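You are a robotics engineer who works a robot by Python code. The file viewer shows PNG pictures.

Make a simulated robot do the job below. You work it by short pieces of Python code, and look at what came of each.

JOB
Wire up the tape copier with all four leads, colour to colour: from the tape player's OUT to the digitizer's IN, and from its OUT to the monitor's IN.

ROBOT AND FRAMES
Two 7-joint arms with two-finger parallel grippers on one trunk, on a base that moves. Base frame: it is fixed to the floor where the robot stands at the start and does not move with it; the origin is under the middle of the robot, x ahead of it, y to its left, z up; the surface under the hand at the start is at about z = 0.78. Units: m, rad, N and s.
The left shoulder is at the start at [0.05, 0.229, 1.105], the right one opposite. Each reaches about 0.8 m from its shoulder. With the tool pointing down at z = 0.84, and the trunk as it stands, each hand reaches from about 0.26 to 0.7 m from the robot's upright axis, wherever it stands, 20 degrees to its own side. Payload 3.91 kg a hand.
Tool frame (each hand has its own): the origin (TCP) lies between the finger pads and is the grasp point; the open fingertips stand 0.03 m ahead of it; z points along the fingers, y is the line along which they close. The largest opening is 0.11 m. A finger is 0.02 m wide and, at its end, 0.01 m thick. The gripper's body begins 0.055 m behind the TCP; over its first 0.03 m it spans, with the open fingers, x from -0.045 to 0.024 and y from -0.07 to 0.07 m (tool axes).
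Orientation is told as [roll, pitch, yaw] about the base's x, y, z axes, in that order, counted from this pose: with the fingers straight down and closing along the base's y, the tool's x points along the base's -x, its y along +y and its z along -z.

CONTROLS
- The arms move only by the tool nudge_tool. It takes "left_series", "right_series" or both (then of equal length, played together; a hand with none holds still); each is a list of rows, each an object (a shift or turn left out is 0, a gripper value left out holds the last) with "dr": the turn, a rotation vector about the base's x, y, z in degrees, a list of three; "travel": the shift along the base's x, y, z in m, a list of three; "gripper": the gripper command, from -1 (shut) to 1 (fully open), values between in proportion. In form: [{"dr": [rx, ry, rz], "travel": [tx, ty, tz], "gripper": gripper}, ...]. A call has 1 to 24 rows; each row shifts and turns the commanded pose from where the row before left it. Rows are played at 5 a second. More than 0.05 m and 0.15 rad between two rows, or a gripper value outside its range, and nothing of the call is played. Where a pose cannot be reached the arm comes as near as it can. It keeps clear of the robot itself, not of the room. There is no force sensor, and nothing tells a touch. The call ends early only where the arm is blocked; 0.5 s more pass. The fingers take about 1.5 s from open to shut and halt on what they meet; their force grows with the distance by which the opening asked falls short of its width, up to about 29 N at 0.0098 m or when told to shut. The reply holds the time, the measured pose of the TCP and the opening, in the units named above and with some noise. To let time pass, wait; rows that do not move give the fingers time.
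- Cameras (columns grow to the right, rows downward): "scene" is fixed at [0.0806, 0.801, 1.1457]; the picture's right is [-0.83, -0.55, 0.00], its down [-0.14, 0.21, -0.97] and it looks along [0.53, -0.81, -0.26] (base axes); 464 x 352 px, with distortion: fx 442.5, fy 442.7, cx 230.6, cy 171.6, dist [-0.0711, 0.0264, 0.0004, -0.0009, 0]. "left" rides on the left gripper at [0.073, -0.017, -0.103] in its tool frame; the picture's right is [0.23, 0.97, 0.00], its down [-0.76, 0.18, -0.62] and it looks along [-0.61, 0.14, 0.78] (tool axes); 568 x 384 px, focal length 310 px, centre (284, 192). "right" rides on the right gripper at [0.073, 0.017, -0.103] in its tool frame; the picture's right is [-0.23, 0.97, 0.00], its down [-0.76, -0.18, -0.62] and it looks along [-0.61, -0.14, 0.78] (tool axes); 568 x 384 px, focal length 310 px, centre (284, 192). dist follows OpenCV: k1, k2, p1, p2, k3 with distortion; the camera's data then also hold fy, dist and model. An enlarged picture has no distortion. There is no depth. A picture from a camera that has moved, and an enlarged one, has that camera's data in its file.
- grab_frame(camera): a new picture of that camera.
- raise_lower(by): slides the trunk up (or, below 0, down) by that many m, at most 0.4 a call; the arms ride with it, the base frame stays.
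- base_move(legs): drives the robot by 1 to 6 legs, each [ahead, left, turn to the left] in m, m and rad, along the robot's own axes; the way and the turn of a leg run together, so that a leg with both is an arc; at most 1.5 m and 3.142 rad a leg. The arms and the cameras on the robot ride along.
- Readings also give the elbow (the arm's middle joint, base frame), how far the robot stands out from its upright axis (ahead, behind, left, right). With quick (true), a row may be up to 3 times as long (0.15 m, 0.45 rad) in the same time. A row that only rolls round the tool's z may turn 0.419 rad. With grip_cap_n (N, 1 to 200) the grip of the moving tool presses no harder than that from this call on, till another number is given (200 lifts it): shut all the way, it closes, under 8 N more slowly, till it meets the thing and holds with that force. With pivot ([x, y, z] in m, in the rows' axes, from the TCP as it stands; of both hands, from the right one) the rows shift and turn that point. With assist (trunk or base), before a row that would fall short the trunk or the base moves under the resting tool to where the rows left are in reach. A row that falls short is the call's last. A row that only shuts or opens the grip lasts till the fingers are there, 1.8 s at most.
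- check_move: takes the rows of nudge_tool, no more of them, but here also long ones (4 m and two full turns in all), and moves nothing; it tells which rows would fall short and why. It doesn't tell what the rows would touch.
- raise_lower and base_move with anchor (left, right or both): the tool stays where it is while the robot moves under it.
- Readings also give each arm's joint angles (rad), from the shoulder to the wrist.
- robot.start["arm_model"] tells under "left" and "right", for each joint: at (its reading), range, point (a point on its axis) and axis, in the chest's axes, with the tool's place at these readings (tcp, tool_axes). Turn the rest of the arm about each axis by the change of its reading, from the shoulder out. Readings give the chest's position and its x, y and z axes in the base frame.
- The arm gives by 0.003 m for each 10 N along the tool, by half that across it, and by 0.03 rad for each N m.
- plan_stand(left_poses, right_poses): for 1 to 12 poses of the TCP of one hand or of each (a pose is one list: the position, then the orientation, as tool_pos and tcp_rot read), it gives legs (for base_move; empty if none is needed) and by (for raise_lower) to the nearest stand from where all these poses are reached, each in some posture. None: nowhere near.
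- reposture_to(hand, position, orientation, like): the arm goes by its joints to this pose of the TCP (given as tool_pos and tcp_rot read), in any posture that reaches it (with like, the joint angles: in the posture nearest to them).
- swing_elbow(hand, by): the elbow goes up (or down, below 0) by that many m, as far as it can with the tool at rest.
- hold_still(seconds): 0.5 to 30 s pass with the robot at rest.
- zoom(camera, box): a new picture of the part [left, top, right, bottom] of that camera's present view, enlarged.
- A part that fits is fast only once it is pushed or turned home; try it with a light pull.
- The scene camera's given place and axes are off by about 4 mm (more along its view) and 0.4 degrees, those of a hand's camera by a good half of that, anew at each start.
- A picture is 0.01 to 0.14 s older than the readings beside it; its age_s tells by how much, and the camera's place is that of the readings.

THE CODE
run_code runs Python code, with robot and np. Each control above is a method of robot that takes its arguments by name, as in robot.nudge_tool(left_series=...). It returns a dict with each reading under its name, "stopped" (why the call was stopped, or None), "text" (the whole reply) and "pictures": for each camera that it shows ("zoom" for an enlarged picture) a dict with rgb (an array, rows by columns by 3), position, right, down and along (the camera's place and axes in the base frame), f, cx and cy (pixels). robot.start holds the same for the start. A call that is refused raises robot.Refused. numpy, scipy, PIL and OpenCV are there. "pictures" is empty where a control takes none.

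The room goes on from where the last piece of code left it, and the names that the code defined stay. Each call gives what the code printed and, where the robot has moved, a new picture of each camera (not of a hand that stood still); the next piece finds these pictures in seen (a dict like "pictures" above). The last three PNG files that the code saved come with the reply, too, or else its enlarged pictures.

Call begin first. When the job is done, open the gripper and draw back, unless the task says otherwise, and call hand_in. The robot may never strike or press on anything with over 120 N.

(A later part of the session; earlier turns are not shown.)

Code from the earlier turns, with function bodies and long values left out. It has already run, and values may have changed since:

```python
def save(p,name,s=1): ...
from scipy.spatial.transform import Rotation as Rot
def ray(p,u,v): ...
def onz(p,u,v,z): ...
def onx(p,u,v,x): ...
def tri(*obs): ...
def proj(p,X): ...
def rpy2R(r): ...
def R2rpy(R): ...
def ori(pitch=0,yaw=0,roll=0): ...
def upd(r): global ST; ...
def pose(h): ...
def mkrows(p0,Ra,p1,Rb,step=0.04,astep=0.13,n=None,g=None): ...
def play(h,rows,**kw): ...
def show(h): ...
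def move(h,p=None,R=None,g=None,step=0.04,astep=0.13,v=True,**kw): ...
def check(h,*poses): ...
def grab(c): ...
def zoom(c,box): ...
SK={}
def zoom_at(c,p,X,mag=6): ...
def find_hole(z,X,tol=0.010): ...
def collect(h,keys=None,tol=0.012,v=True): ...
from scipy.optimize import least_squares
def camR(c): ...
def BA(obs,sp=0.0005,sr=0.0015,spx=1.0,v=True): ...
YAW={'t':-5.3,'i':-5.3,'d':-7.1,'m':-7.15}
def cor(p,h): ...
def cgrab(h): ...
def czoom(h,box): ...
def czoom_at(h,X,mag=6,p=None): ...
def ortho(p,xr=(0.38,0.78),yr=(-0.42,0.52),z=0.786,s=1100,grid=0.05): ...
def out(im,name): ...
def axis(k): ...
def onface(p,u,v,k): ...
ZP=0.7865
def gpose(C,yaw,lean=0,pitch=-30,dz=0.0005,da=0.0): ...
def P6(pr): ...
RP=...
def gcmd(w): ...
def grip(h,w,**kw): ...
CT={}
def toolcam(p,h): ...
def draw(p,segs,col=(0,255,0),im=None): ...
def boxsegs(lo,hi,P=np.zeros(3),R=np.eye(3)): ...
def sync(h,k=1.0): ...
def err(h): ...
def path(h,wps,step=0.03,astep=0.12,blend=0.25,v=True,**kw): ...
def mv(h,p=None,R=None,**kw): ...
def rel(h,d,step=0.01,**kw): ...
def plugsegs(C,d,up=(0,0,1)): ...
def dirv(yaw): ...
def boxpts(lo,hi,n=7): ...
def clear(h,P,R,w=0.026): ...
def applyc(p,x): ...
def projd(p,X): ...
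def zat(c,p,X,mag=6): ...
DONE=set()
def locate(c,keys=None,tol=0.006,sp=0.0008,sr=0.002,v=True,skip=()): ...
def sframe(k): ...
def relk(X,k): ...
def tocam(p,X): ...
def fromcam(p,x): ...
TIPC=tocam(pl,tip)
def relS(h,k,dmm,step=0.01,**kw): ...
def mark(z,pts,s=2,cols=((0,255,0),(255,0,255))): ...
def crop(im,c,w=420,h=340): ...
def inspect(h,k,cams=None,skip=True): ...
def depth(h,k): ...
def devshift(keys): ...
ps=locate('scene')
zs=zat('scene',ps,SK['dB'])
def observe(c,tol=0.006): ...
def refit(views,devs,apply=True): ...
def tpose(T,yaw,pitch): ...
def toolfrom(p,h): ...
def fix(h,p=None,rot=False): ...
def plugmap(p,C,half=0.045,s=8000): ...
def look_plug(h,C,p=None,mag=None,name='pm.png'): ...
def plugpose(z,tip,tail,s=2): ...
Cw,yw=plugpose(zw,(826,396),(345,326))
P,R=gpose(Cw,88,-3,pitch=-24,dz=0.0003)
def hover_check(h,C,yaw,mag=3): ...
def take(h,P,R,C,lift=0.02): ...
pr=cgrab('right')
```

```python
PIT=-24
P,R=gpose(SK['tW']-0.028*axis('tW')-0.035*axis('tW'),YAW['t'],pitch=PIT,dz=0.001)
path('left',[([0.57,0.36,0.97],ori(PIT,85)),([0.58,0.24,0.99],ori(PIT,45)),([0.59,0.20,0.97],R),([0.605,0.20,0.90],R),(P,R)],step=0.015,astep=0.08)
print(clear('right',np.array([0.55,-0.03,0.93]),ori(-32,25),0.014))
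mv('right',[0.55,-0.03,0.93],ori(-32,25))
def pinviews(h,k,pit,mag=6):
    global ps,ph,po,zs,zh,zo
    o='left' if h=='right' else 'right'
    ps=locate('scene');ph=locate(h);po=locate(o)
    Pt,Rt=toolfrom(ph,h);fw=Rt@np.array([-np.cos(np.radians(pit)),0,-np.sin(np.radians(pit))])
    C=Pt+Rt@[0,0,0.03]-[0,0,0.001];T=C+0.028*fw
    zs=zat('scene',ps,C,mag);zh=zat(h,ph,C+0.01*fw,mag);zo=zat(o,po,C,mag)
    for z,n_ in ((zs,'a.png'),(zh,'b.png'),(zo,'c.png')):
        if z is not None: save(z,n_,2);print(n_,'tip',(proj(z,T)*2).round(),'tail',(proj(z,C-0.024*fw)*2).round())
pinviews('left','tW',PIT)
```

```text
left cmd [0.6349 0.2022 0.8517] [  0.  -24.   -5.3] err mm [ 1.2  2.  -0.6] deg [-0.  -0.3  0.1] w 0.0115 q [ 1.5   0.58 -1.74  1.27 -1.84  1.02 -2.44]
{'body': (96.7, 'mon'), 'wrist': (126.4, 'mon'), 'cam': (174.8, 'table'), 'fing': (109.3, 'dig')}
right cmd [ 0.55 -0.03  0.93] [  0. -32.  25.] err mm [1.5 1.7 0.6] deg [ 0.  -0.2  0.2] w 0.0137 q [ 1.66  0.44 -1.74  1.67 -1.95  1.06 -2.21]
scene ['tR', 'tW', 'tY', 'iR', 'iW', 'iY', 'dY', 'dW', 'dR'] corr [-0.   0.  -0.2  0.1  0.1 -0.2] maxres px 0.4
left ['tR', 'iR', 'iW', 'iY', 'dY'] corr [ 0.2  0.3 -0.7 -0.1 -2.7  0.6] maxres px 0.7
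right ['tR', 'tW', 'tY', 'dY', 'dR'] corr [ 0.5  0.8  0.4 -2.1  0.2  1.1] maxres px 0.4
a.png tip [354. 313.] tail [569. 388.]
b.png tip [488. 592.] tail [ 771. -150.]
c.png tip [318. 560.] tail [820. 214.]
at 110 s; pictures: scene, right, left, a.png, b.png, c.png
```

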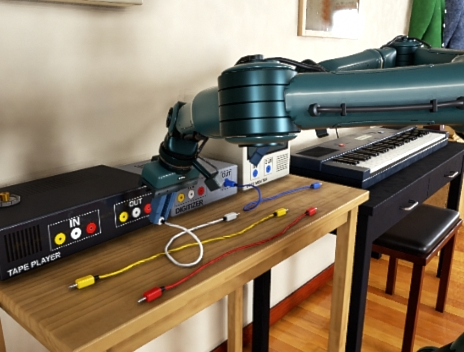

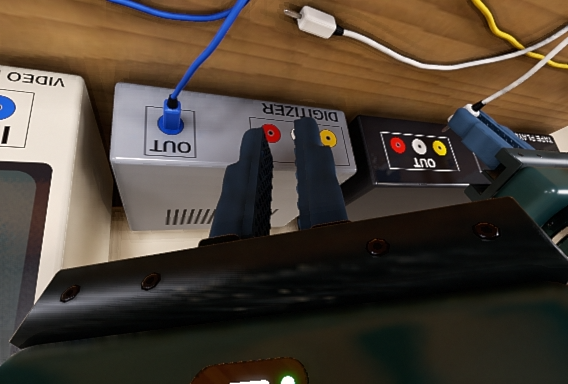

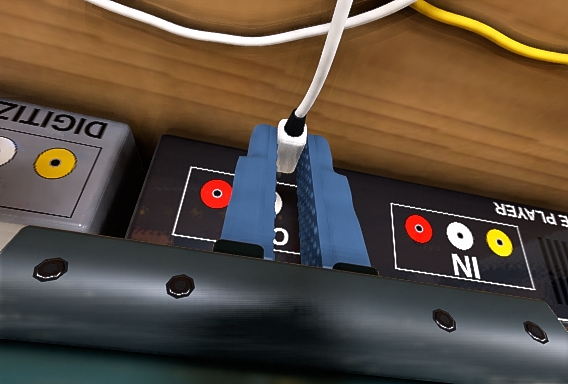

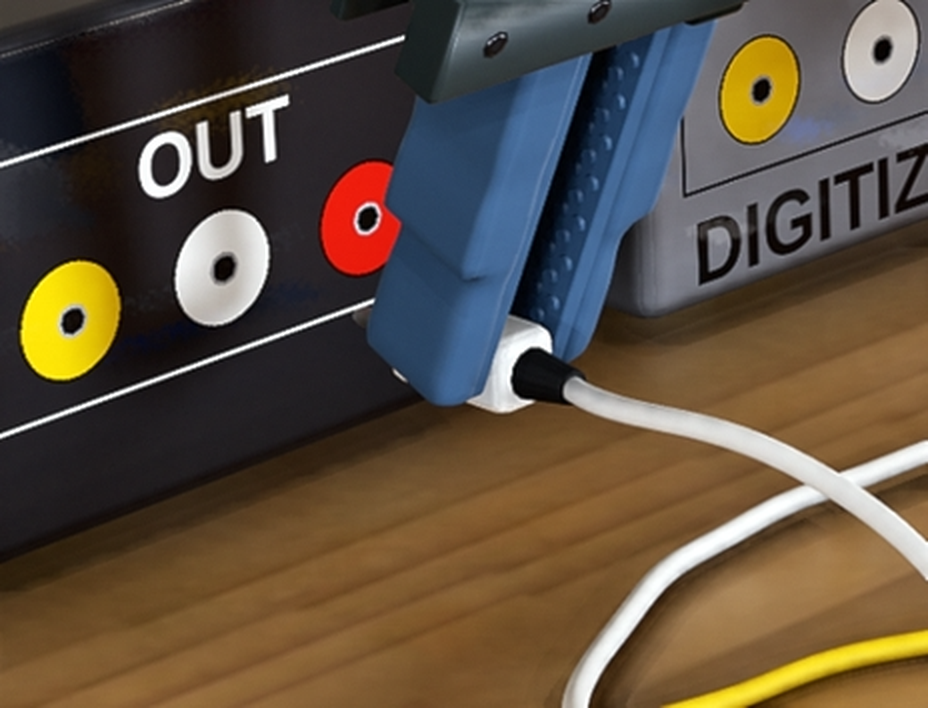

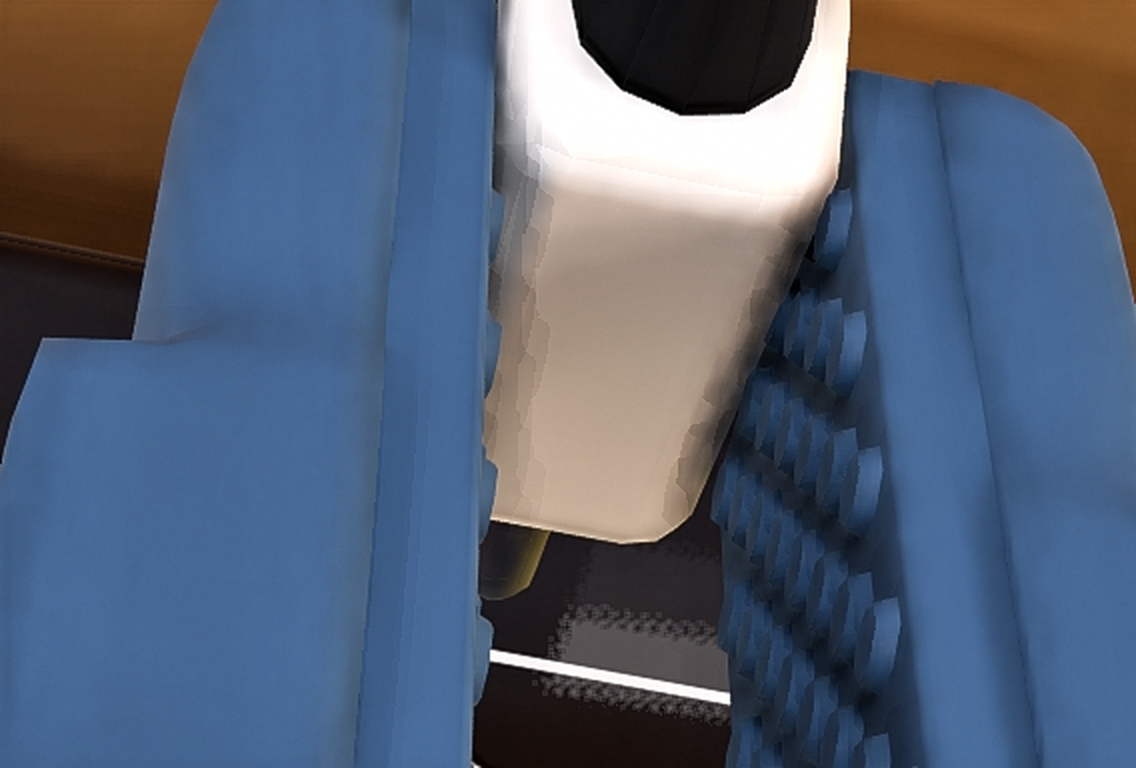

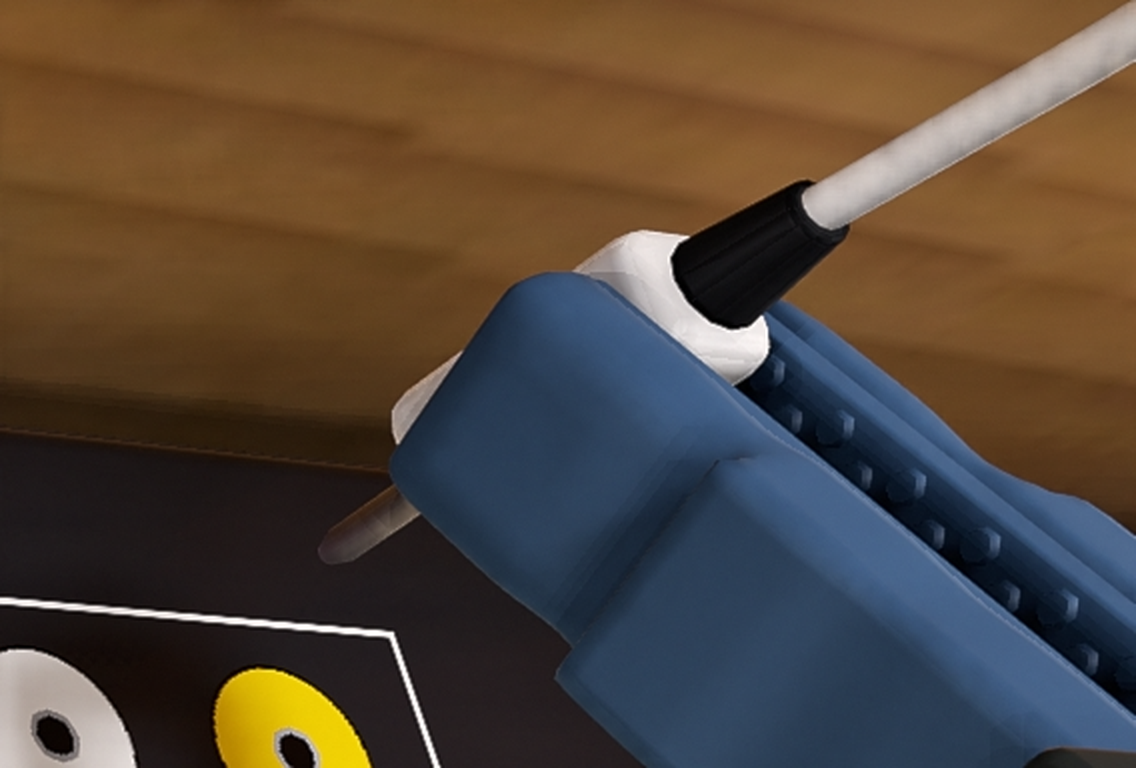

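```python
def setpin(h,k,tips,tails):
    global TIPC,DIRC
    Z={'s':zs,'h':zh,'o':zo}
    tip,e1=tri(*[(Z[c_],u/2,v/2) for c_,(u,v) in tips.items()]);tail,e2=tri(*[(Z[c_],u/2,v/2) for c_,(u,v) in tails.items()])
    d=sframe(k).T@(tip-tail)
    print('tip',relk(tip,k),(e1*1000).round(2),'tail',relk(tail,k),(e2*1000).round(2),'len',np.linalg.norm(d).round(4),'yaw,up',np.degrees(d[1]/d[0]).round(2),np.degrees(d[2]/d[0]).round(2))
    TIPC=tocam(ph,tip);DIRC=camR(ph).T@(tip-tail)/np.linalg.norm(d);print('tip in tool',CT[h][0]+CT[h][1]@TIPC)
    return relk(tip,k)
def servo(h,k,gap=2.5,tol=0.3):
    r_=depth(h,k)
    if r_[0]<-9:
        relS(h,k,[-7-r_[0],-r_[1],-r_[2]],step=0.008,v=False);r_=depth(h,k);print(r_)
    for i in range(5):
        if abs(r_[0]+gap)<1.0 and max(abs(r_[1]),abs(r_[2]))<tol: break
        relS(h,k,[-gap-r_[0],-0.9*r_[1],-0.9*r_[2]],step=0.003,v=False);r_=depth(h,k);print(r_)
    return inspect(h,k)
setpin('left','tW',dict(s=(356,316),h=(499,580),o=(326,556)),dict(s=(575,390),o=(824,207)))
servo('left','tW')
```

```text
tip [-34.46   0.56   0.01] [0.06 0.09 0.15] tail [-86.56  -0.32  -0.19] [0.12 0.12] len 0.0521 yaw,up 0.96 0.23
tip in tool [-0.0244  0.0003  0.0422]
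[-6.76  0.22 -0.94]
[-1.62  0.11  0.62]
[-2.48 -0.82 -0.3 ]
[-2.47 -0.6   0.27]
[-2.43  1.19 -0.46]
[-3.04  0.03  0.42]
left ['tR', 'iR', 'iW', 'iY', 'dY'] corr [ 0.2  0.6  1.  -0.5 -0.8  0.1] maxres px 0.9
tip rel tW [-3.04  0.03  0.42]
at 115 s; pictures: scene, left, insp.png
```

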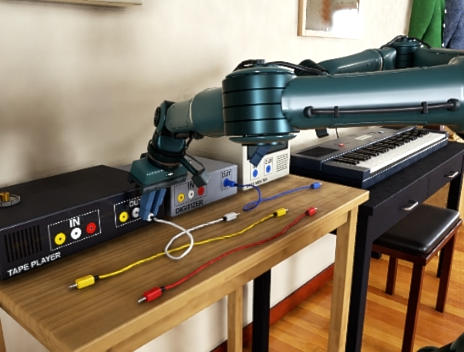

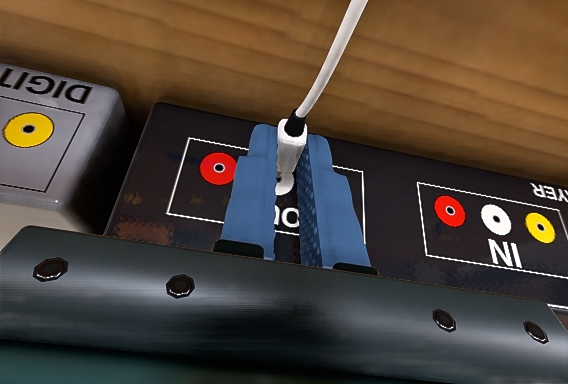

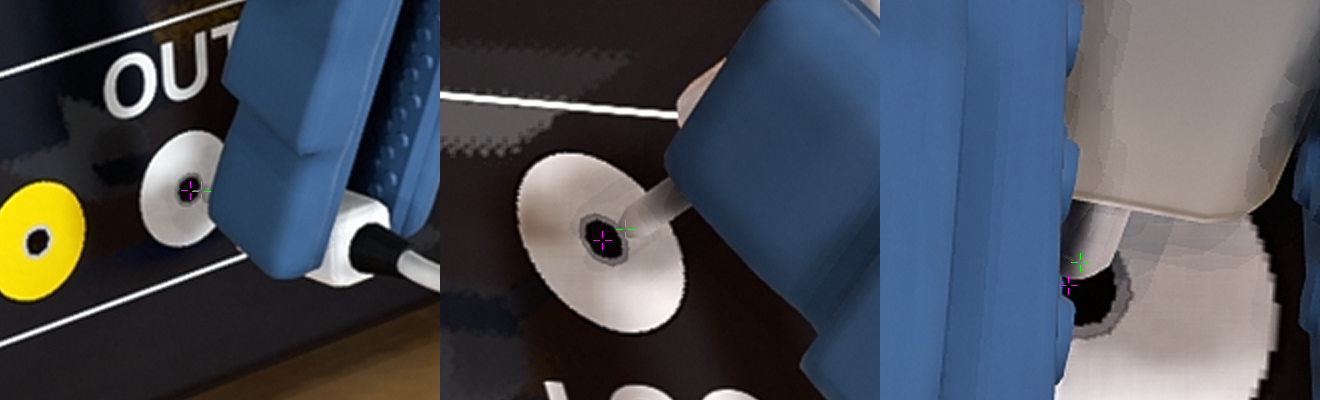

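```python
def push(h,k,watch,steps=(3,3,3,3,2,2,1.5,1,1,1,1,1)):
    global LAG
    r_=depth(h,k);c_=r_[0];d0=devshift(watch);prev=c_;first=True
    for s_ in steps:
        relS(h,k,[s_,-0.7*r_[1]*first,-0.7*r_[2]*first],step=0.002,v=False);first=False
        c_+=s_;r_=depth(h,k);d1=devshift(watch)
        sh=max([np.abs(np.array(d1[q])-d0[q]).max() for q in d1 if q in d0] or [0])
        LAG=c_-r_[0];print('cmd',round(c_,1),r_,'lag',round(LAG,1),'dev',round(sh,1))
        if r_[0]<2.0 and LAG>2.2: print('blocked at the face');break
        if sh>0.35 or LAG>6: break
        if r_[0]>13.3 and r_[0]-prev<0.35: break
        prev=r_[0]
    inspect(h,k)
push('left','tW',['iR','iY'])
```

```text
cmd -0.0 [-0.15 -0.7   0.66] lag 0.1 dev 0.0
cmd 3.0 [ 3.26  0.38 -0.15] lag -0.3 dev 0.0
cmd 6.0 [ 5.94  0.37 -0.17] lag 0.0 dev 0.0
cmd 9.0 [ 7.7   0.41 -0.18] lag 1.3 dev 0.0
cmd 11.0 [ 8.82  0.4  -0.17] lag 2.1 dev 0.0
cmd 13.0 [ 9.56  0.46 -0.2 ] lag 3.4 dev 0.0
cmd 14.5 [11.97  0.5  -0.35] lag 2.5 dev 0.1
cmd 15.5 [12.13  0.51 -0.36] lag 3.3 dev 0.1
cmd 16.5 [12.63  0.52 -0.31] lag 3.8 dev 0.1
cmd 17.5 [13.89  0.53 -0.41] lag 3.6 dev 0.0
cmd 18.5 [14.53  0.53 -0.43] lag 3.9 dev 0.1
cmd 19.5 [14.5   0.53 -0.41] lag 5.0 dev 0.1
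left ['tR', 'iR', 'iW'] corr [ 0.3 -0.2 -0.1  0.1  0.8 -0.3] maxres px 0.2
tip rel tW [14.51  0.53 -0.41]
at 122 s; pictures: scene, left, insp.png
```

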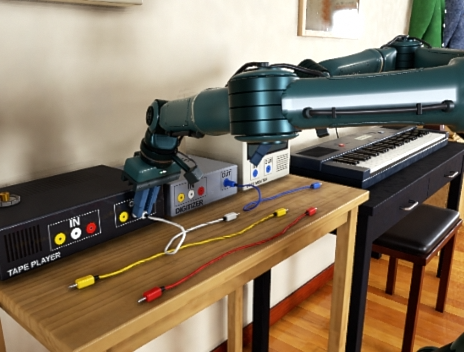

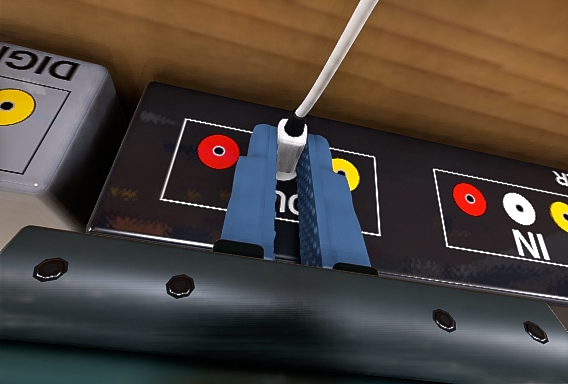

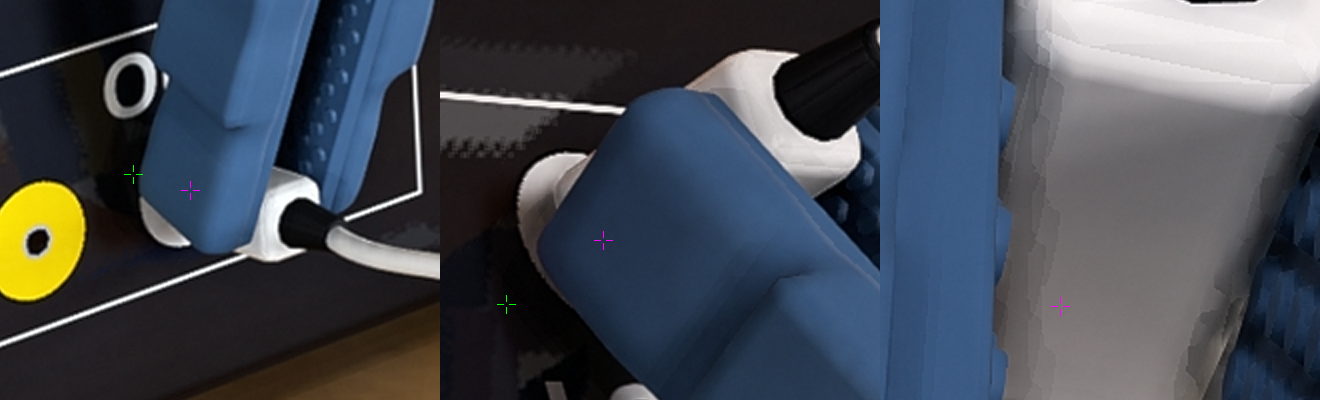

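```python
def release(h,k,pull=1.2,w=0.022):
    relS(h,k,[-LAG-pull,0,0],step=0.002,v=False);print('after light pull',depth(h,k))
    relS(h,k,[pull,0,0],v=False)
    grip(h,0.015);grip(h,w)
    rel(h,-0.010*axis(k)+[0,0,0.035],step=0.01)
    DONE.add(k);o='left' if h=='right' else 'right'
    ims=[]
    for c_ in ('scene',o):
        z=zat(c_,cgrab(c_),SK[k]-0.015*axis(k))
        if z is not None: ims.append(z['rgb'][:354])
    out(np.hstack(ims),'a.png')
release('left','tW')
```

```text
after light pull [14.52  0.53 -0.3 ]
left width 0.0148
left width 0.022
left cmd [0.6732 0.1985 0.887 ] [  0.  -24.1  -5.3] err mm [1.6 1.2 0.7] deg [0.1 0.  0.1] w 0.022 q [ 1.54  0.47 -1.68  1.04 -1.74  1.08 -2.6 ]
at 126 s; pictures: scene, left, a.png
```

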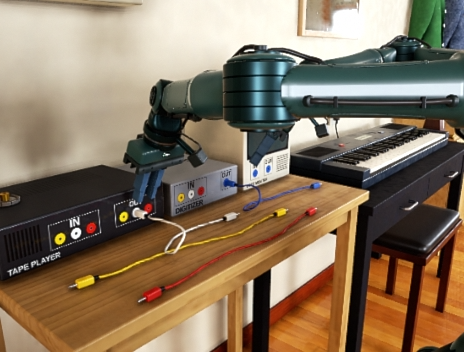

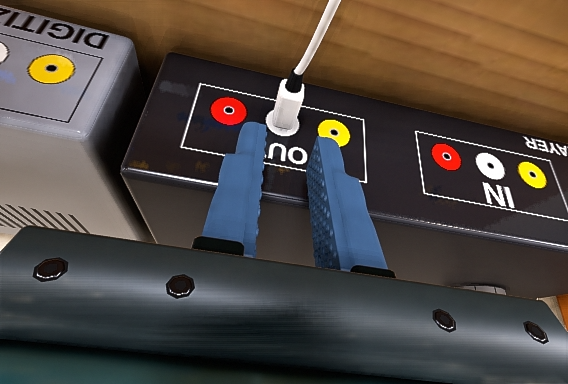

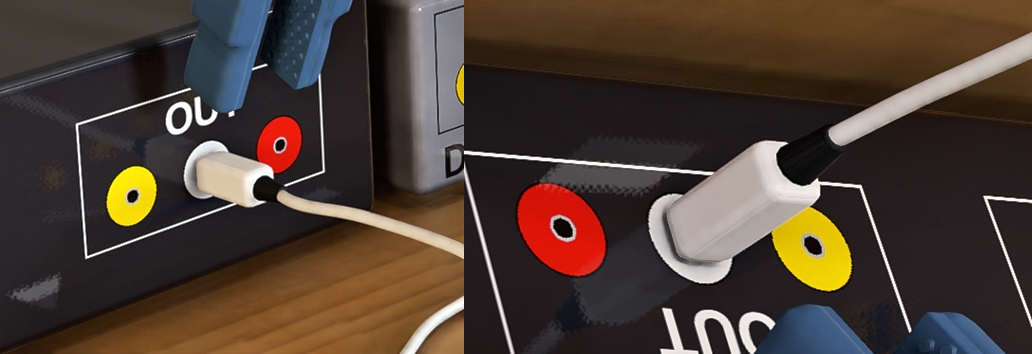

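```python
path('left',[([0.62,0.22,0.95],None),([0.48,0.25,1.03],ori(-5,0))])
mv('right',[0.56,0.0,0.93],ori(-12,0))
pl,pr=locate('left'),locate('right')
out(np.vstack([ortho(pl),ortho(pr)]),'map.png')
zw=look_plug('right',[0.605,0.03,ZP],pr)
```

```text
left cmd [0.48 0.25 1.03] [ 0. -5.  0.] err mm [ 0.5  1.5 -1.9] deg [0.1 0.1 0.2] w 0.022 q [ 1.89  0.89 -1.65  1.72 -1.41  1.66 -2.31]
right cmd [0.56 0.   0.93] [  0. -12.   0.] err mm [-3.   0.6  1.8] deg [ 0.2 -0.  -0.2] w 0.0137 q [ 1.67  0.14 -1.7   1.23 -1.62  1.4  -2.04]
left ['tR', 'iR', 'iW', 'dY', 'dW'] corr [-0.2 -0.5 -0.1  1.3 -0.6  0.5] maxres px 0.3
right ['tR', 'dY', 'dW', 'mI'] corr [-0.1  0.1  0.2 -0.4 -2.   0.7] maxres px 0.7
at 130 s; pictures: scene, right, left, map.png, pm.png
```

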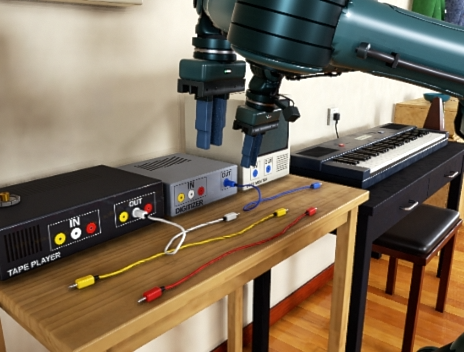

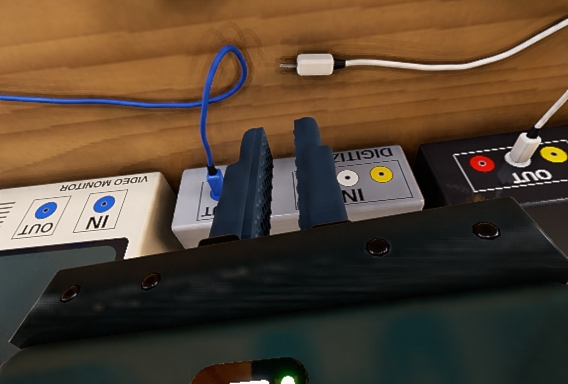

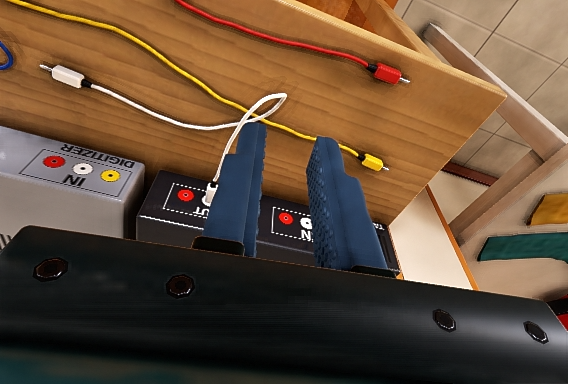

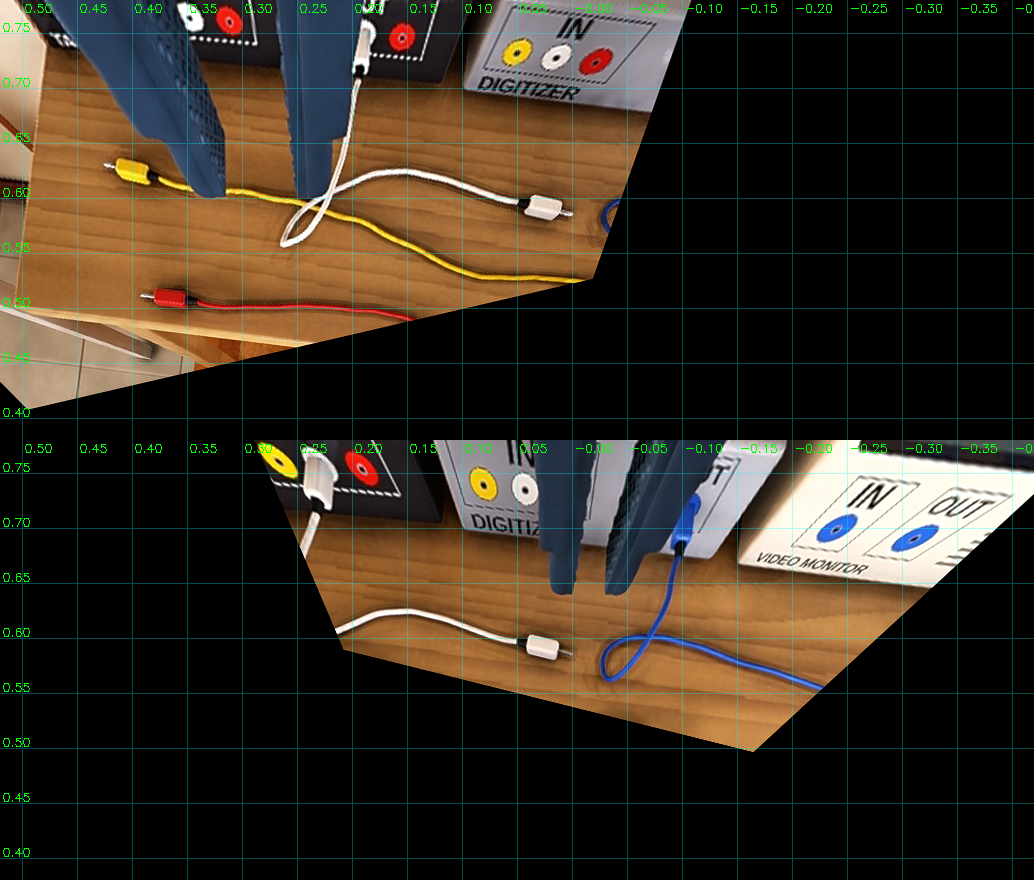

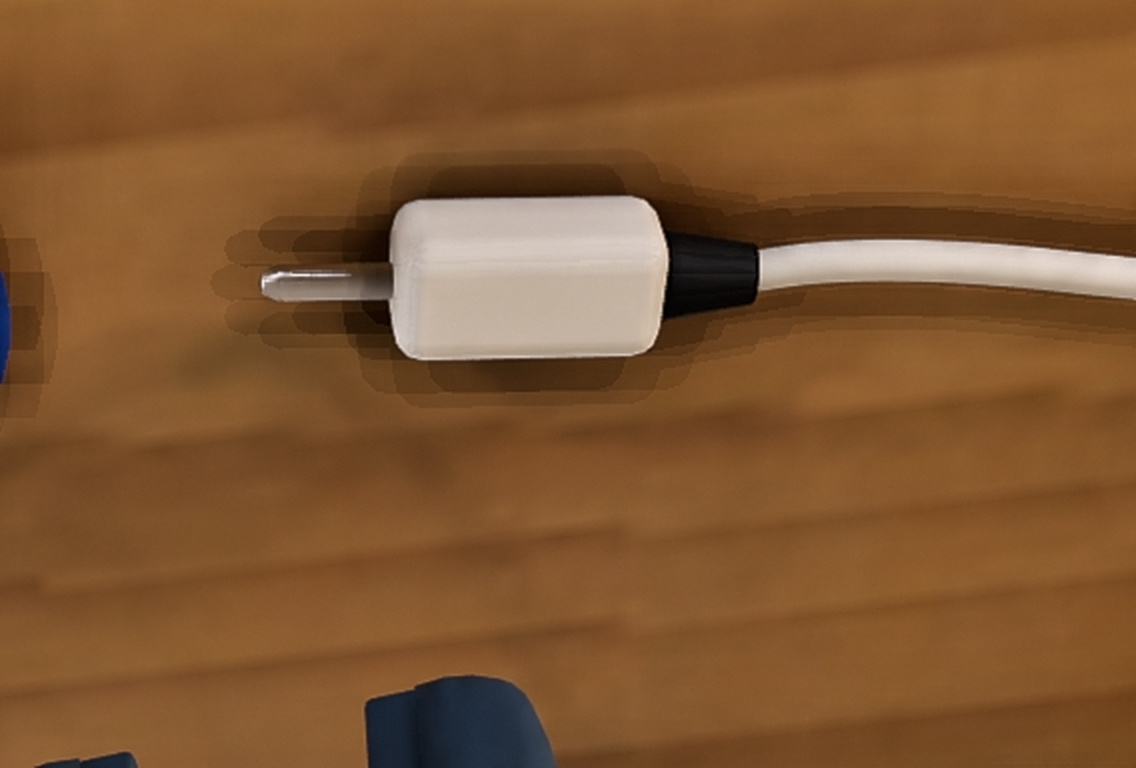

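```python
Cw,yw=plugpose(zw,(261,284),(758,273))
g_=gpose(Cw,yw,0,pitch=PIT);print(clear('right',*g_))
ins={k:gpose(SK[k]-0.010*axis(k),YAW[k[0]],pitch=PIT) for k in ('dW','dY','dR','tY','tR')}
print(robot.plan_stand(right_poses=[P6(g_),P6(ins['dW']),P6(ins['dY'])])['text'])
# own kinematics, to compare stands
AM=robot.start['arm_model']
def fk(h,q):
    M=AM[h];R=np.eye(3);t=np.zeros(3)
    for i in range(7):
        Ri=Rot.from_rotvec(np.array(M['axis'][i])*(q[i]-M['at'][i])).as_matrix();pt=np.array(M['point'][i])
        t=t+R@(pt-Ri@pt);R=R@Ri
    return R@np.array(M['tcp'])+t,R@np.array(M['tool_axes']).T
def ik(h,P,R,chest,q0):
    lo,hi=np.array(AM[h]['range']).T;q0=np.clip(q0,lo+1e-3,hi-1e-3)
    def res(q):
        p,r=fk(h,q);return np.r_[(p+chest-P)*100,Rot.from_matrix(r@R.T).as_rotvec()*30,0.05*(q[2]+1.75)]
    s=least_squares(res,q0,bounds=(lo,hi));return s.x.round(2),round(np.linalg.norm(s.fun[:6]),2)
for ch in ([0.05,0.10,1.105],[0.06,0.13,1.105],[0.08,0.10,1.105]):
    print(ch)
    for n_,g in (('whiteR',g_),('yelR',gpose([0.512,-0.058,ZP],-104,pitch=PIT)),('redR',gpose([0.457,-0.104,ZP],-95,pitch=PIT)),('dY',ins['dY']),('dR',ins['dR']),('mI',RP['mI']),('blueR',RP['blueR'])):
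        print('  ',n_,*ik('right',*g,np.array(ch),[1.6,0.3,-1.75,1.2,-1.8,1.4,-1.0]))
    for n_,g in (('yelL',gpose([0.624,0.403,ZP],75,pitch=PIT)),('redL',gpose([0.509,0.368,ZP],85,pitch=PIT)),('tY',ins['tY']),('tR',ins['tR'])):
        print('  ',n_,*ik('left',*g,np.array(ch),[1.6,0.3,-1.75,1.2,-1.8,1.4,-1.5]))
```

```text
C [0.5916 0.0274 0.7865] yaw -103.3 len 0.0519
{'body': (20.2, 'dig'), 'wrist': (42.4, 'dig'), 'cam': (40.4, 'tape'), 'fing': (3.4, 'table')}
legs: [[0.15, 0.15, 0.0]]
by: 0.0
[0.05, 0.1, 1.105]
   whiteR [ 1.42 -0.06 -1.75  0.78 -1.75  1.72 -0.48] 0.0
   yelR [ 1.43  0.38 -1.75  1.49 -1.76  1.74 -0.19] 0.0
   redR [ 1.41  0.6  -1.75  1.85 -1.86  1.76 -0.2 ] 0.0
   dY [ 1.51  0.12 -1.75  1.07 -1.93  1.2  -1.96] 0.0
   dR [ 1.52  0.32 -1.75  1.26 -1.95  1.18 -1.96] 0.0
   mI [ 1.5   0.9  -1.75  1.61 -2.08  1.02 -2.12] 0.0
   blueR [ 1.42  0.84 -1.75  1.47 -1.98  1.67 -0.68] 0.0
   yelL [ 1.45  0.59 -1.75  1.27 -1.98  1.49 -1.07] 0.0
   redL [ 1.42  0.73 -1.75  1.75 -1.97  1.67 -0.59] 0.0
   tY [ 1.52  0.4  -1.75  1.19 -1.85  1.06 -2.33] 0.0
   tR [ 1.51  0.25 -1.75  1.13 -1.87  1.09 -2.24] 0.0
[0.06, 0.13, 1.105]
   whiteR [ 1.43  0.08 -1.75  0.97 -1.75  1.72 -0.42] 0.0
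   yelR [ 1.43  0.48 -1.75  1.58 -1.78  1.74 -0.2 ] 0.0
   redR [ 1.4   0.71 -1.75  1.92 -1.89  1.75 -0.23] 0.0
   dY [ 1.51  0.23 -1.75  1.21 -1.95  1.2  -1.93] 0.0
   dR [ 1.52  0.42 -1.75  1.36 -1.97  1.18 -1.96] 0.0
   mI [ 1.49  0.98 -1.75  1.63 -2.07  0.99 -2.18] 0.0
   blueR [ 1.42  0.92 -1.75  1.49 -2.    1.65 -0.73] 0.0
   yelL [ 1.44  0.56 -1.75  1.32 -1.98  1.53 -1.  ] 0.0
   redL [ 1.42  0.67 -1.75  1.78 -1.95  1.7  -0.5 ] 0.0
   tY [ 1.52  0.35 -1.75  1.21 -1.88  1.08 -2.26] 0.0
   tR [ 1.51  0.19 -1.75  1.12 -1.89  1.11 -2.18] 0.0
[0.08, 0.1, 1.105]
   whiteR [ 1.43  0.03 -1.75  1.01 -1.74  1.74 -0.34] 0.0
   yelR [ 1.43  0.43 -1.75  1.62 -1.76  1.76 -0.1 ] 0.0
   redR [ 1.39  0.64 -1.75  1.96 -1.87  1.78 -0.12] 0.0
   dY [ 1.51  0.18 -1.75  1.25 -1.98  1.24 -1.84] 0.0
   dR [ 1.52  0.38 -1.75  1.42 -2.    1.22 -1.86] 0.0
   mI [ 1.49  0.98 -1.75  1.74 -2.13  1.05 -2.05] 0.0
   blueR [ 1.41  0.92 -1.75  1.61 -1.99  1.7  -0.62] 0.0
   yelL [ 1.44  0.67 -1.75  1.44 -2.    1.52 -0.99] 0.0
   redL [ 1.41  0.78 -1.75  1.88 -1.98  1.69 -0.51] 0.0
   tY [ 1.52  0.47 -1.75  1.36 -1.91  1.09 -2.22] 0.0
   tR [ 1.52  0.32 -1.75  1.3  -1.93  1.12 -2.13] 0.0
at 130 s; pictures: scene
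```

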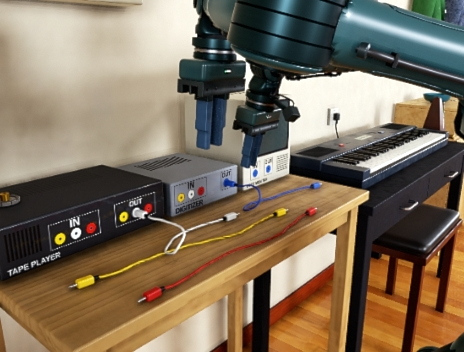

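```python
mv('right',[0.48,-0.12,1.0],ori(-20,0))
mv('left',[0.45,0.25,1.03],ori(-20,-5))
r=upd(robot.base_move(legs=[[0.06,0.12,0.0]]));print(r['text'])
sync('left');sync('right')
pl,pr=locate('left',tol=0.012),locate('right',tol=0.012)
```

```text
right cmd [ 0.48 -0.12  1.  ] [  0. -20.   0.] err mm [ 0.9  1.7 -1.4] deg [ 0.1 -0.1  0.1] w 0.0137 q [ 1.84  0.64 -1.67  1.9  -1.68  1.45 -1.87]
left cmd [0.45 0.25 1.03] [ -0. -20.  -5.] err mm [1.2 0.1 0.4] deg [-0.  -0.2  0.2] w 0.022 q [ 1.9   1.07 -1.61  2.05 -1.6   1.5  -2.24]
clock: 134.1
left_tool_pos: [0.5095, 0.373, 1.0294]
left_tcp_rot: [-0.001, -0.35, -0.083]
left_width: 0.022
left_joint angles: [1.895, 1.07, -1.611, 2.046, -1.592, 1.497, -2.246]
left_elbow: [0.2669, 0.6174, 1.1586]
right_tool_pos: [0.5403, 0.0048, 0.9977]
right_tcp_rot: [-0.004, -0.35, 0.002]
right_width: 0.0137
right_joint angles: [1.838, 0.635, -1.669, 1.894, -1.682, 1.454, -1.873]
right_elbow: [0.3627, -0.275, 1.1742]
trunk travel left (down, up): [-0.328, 0.175]
robot x, y, heading: [0.0594, 0.1204, 0.0]
stands out: [0.504, 0.295, 0.554, 0.457]
chest position: [0.0588, 0.1233, 1.1085]
chest axes: [[1.0, 0.0018, -0.0001], [-0.0018, 1.0, -0.0002], [0.0001, 0.0002, 1.0]]
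left ['tR', 'tY', 'iR', 'iY', 'dY'] corr [ 0.2 -0.1 -0.4  0.6 -1.4  1.1] maxres px 0.4
right ['tR', 'tY', 'dY', 'dW', 'mI', 'mO'] corr [ 0.2  0.3 -0.8 -0.5 -2.2  1.1] maxres px 0.8
at 134 s; pictures: scene, right, left, 1032_zoom.png, 1033_zoom.png, 1034_zoom.png
```

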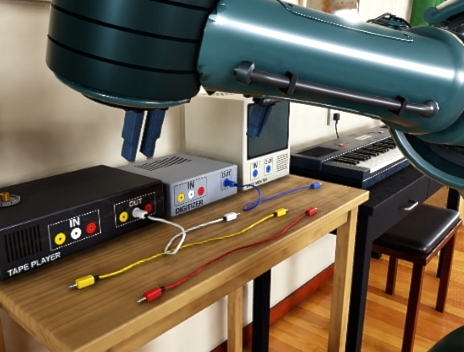

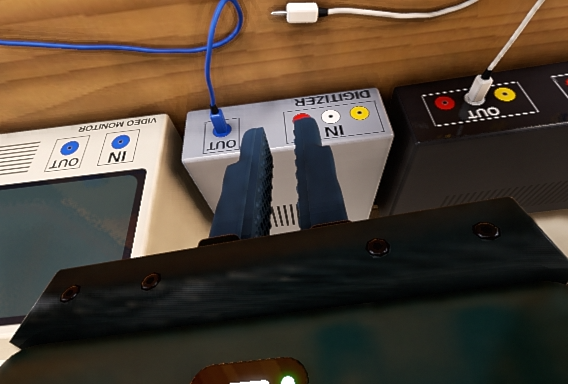

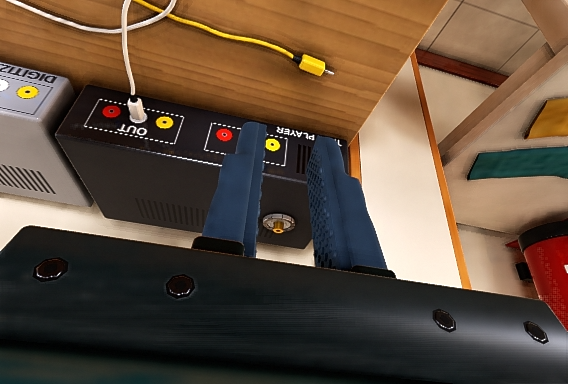

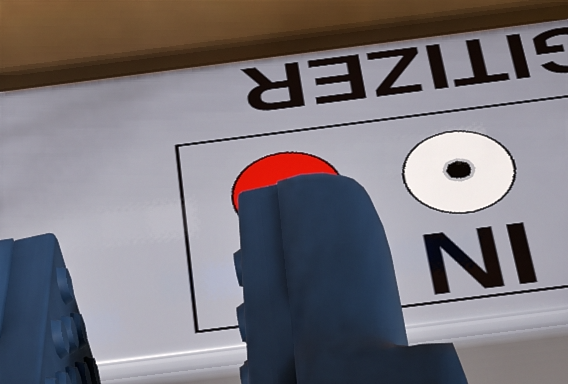

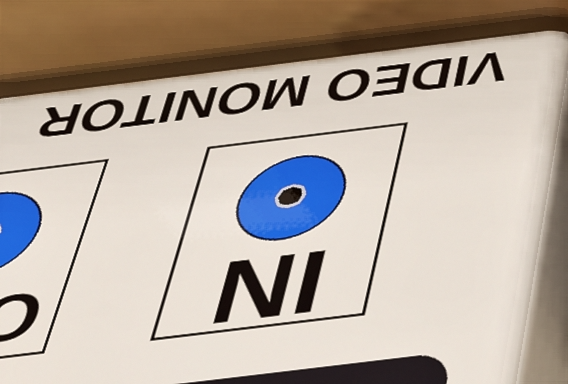

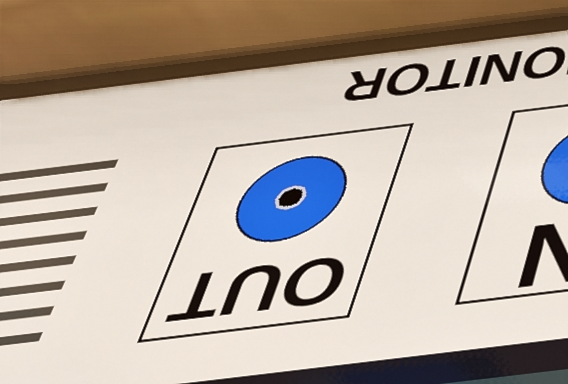

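```python
P,R=gpose(Cw,-101,0,pitch=PIT,dz=0.0)
print(clear('right',P,R,0.026))
grip('right',0.026)
path('right',[([0.56,0.02,0.95],ori(-22,-50)),(P+[-0.01,0,0.09],R),(P+[0,0,0.022],R)],step=0.02)
z=hover_check('right',Cw,yw)
```

```text
{'body': (22.5, 'dig'), 'wrist': (45.7, 'dig'), 'cam': (46.0, 'tape'), 'fing': (2.9, 'table')}
right width 0.0255
right cmd [0.5939 0.0394 0.8359] [   0.  -24. -101.] err mm [-2.1 -0.5 -0.4] deg [-0.1  0.1  0.5] w 0.0255 q [ 1.5   0.07 -1.82  1.01 -1.67  1.7  -0.44]
right ['dW', 'dR'] corr [ 0.   2.1  0.9 -1.  -0.2  0.6] maxres px 0.1
fix mm [-3.4 -1.7  0.4] deg [-0.06  0.14  0.25]
at 139 s; pictures: scene, right, a.png
```

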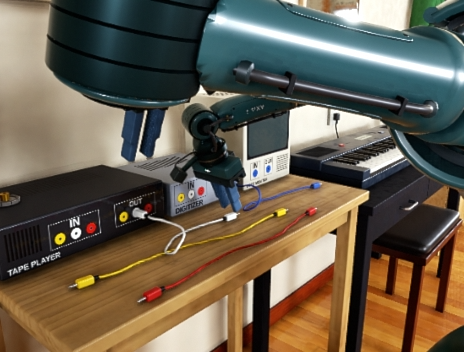

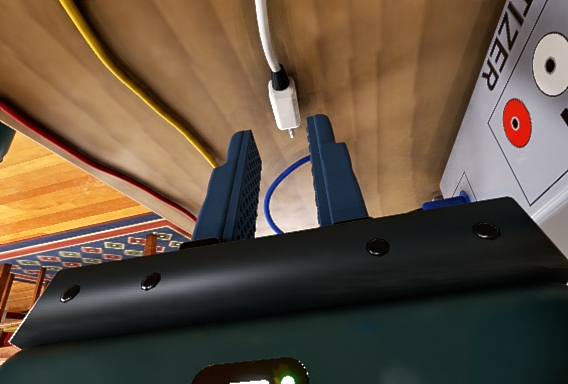

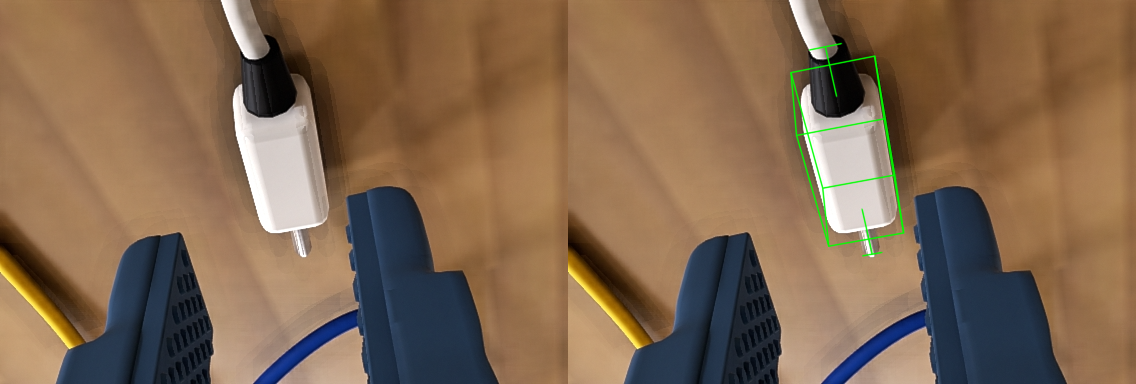

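```python
take('right',P,R,Cw)
```

```text
right cmd [0.5939 0.0394 0.8139] [   0.  -24. -101.] err mm [3.  1.5 1. ] deg [-0.1  0.2 -0. ] w 0.0255 q [ 1.46  0.03 -1.83  0.92 -1.69  1.67 -0.46]
right width 0.0176
right width 0.0119
right cmd [0.5939 0.0394 0.8339] [   0.  -24. -101.] err mm [ 2.6  2.  -0.7] deg [ 0.2 -0.1  0. ] w 0.0119 q [ 1.49  0.05 -1.82  0.96 -1.68  1.7  -0.46]
at 142 s; pictures: scene, right, a.png, b.png
```

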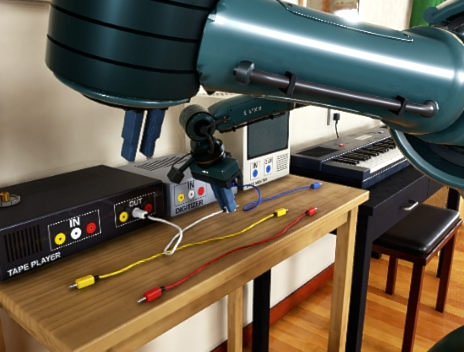

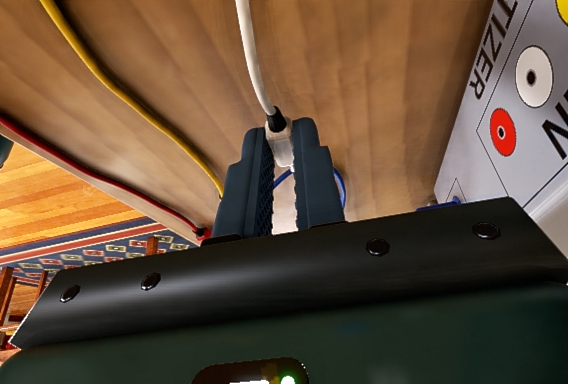

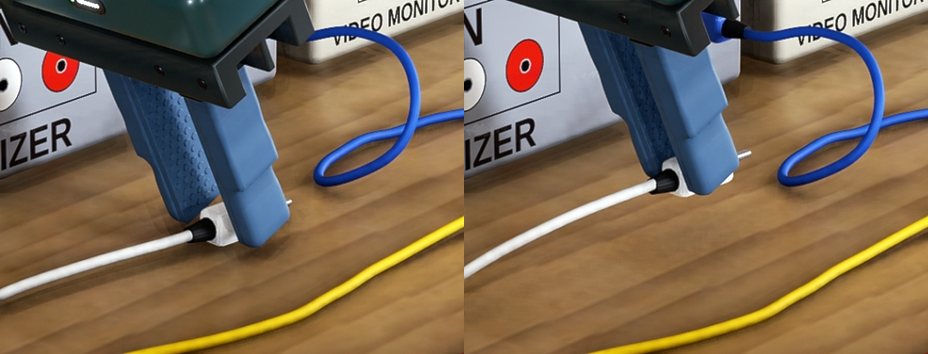

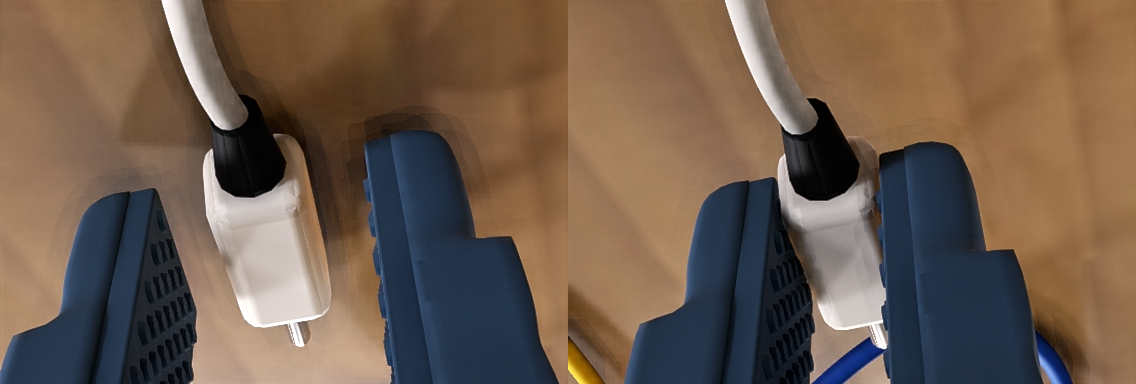

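```python
P,R=gpose(SK['dW']-0.028*axis('dW')-0.035*axis('dW'),YAW['d'],pitch=PIT,dz=0.001)
path('right',[([0.59,0.04,0.89],None),([0.59,0.04,0.90],ori(PIT,-55)),([0.60,0.045,0.89],R),(P,R)],step=0.015,astep=0.08)
check('left',([0.55,0.24,0.94],ori(-32,-25)))
mv('left',[0.55,0.24,0.94],ori(-32,-25))
pinviews('right','dW',PIT)
```

```text
right cmd [0.6159 0.0479 0.8519] [  0.  -24.   -6.7] err mm [ 3.3  1.5 -0. ] deg [ 0.1  0.1 -0.3] w 0.0119 q [ 1.61  0.35 -1.89  1.51 -1.94  1.17 -1.72]
every row is in reach
left cmd [0.55 0.24 0.94] [  0. -32. -25.] err mm [-0.7 -1.8 -0.6] deg [0.1 0.1 0. ] w 0.022 q [ 1.66  0.78 -1.7   2.02 -1.97  1.12 -2.22]
scene ['tR', 'tY', 'iR', 'iW', 'iY', 'dY', 'dW', 'dR'] corr [-0.   0.  -0.2  0.1  0.1 -0.2] maxres px 0.3
right ['tR', 'dY'] corr [-0.2  0.5  0.5 -0.6 -0.7  0.3] maxres px 0.1
left ['tR', 'iR', 'iW', 'iY', 'dY', 'dW', 'dR'] corr [-1.1 -0.1 -0.3  0.5 -0.7  2.9] maxres px 2.1
a.png tip [362. 329.] tail [567. 389.]
b.png tip [648. 596.] tail [ 389. -130.]
c.png tip [775. 601.] tail [374. 182.]
at 151 s; pictures: scene, right, left, a.png, b.png, c.png
```

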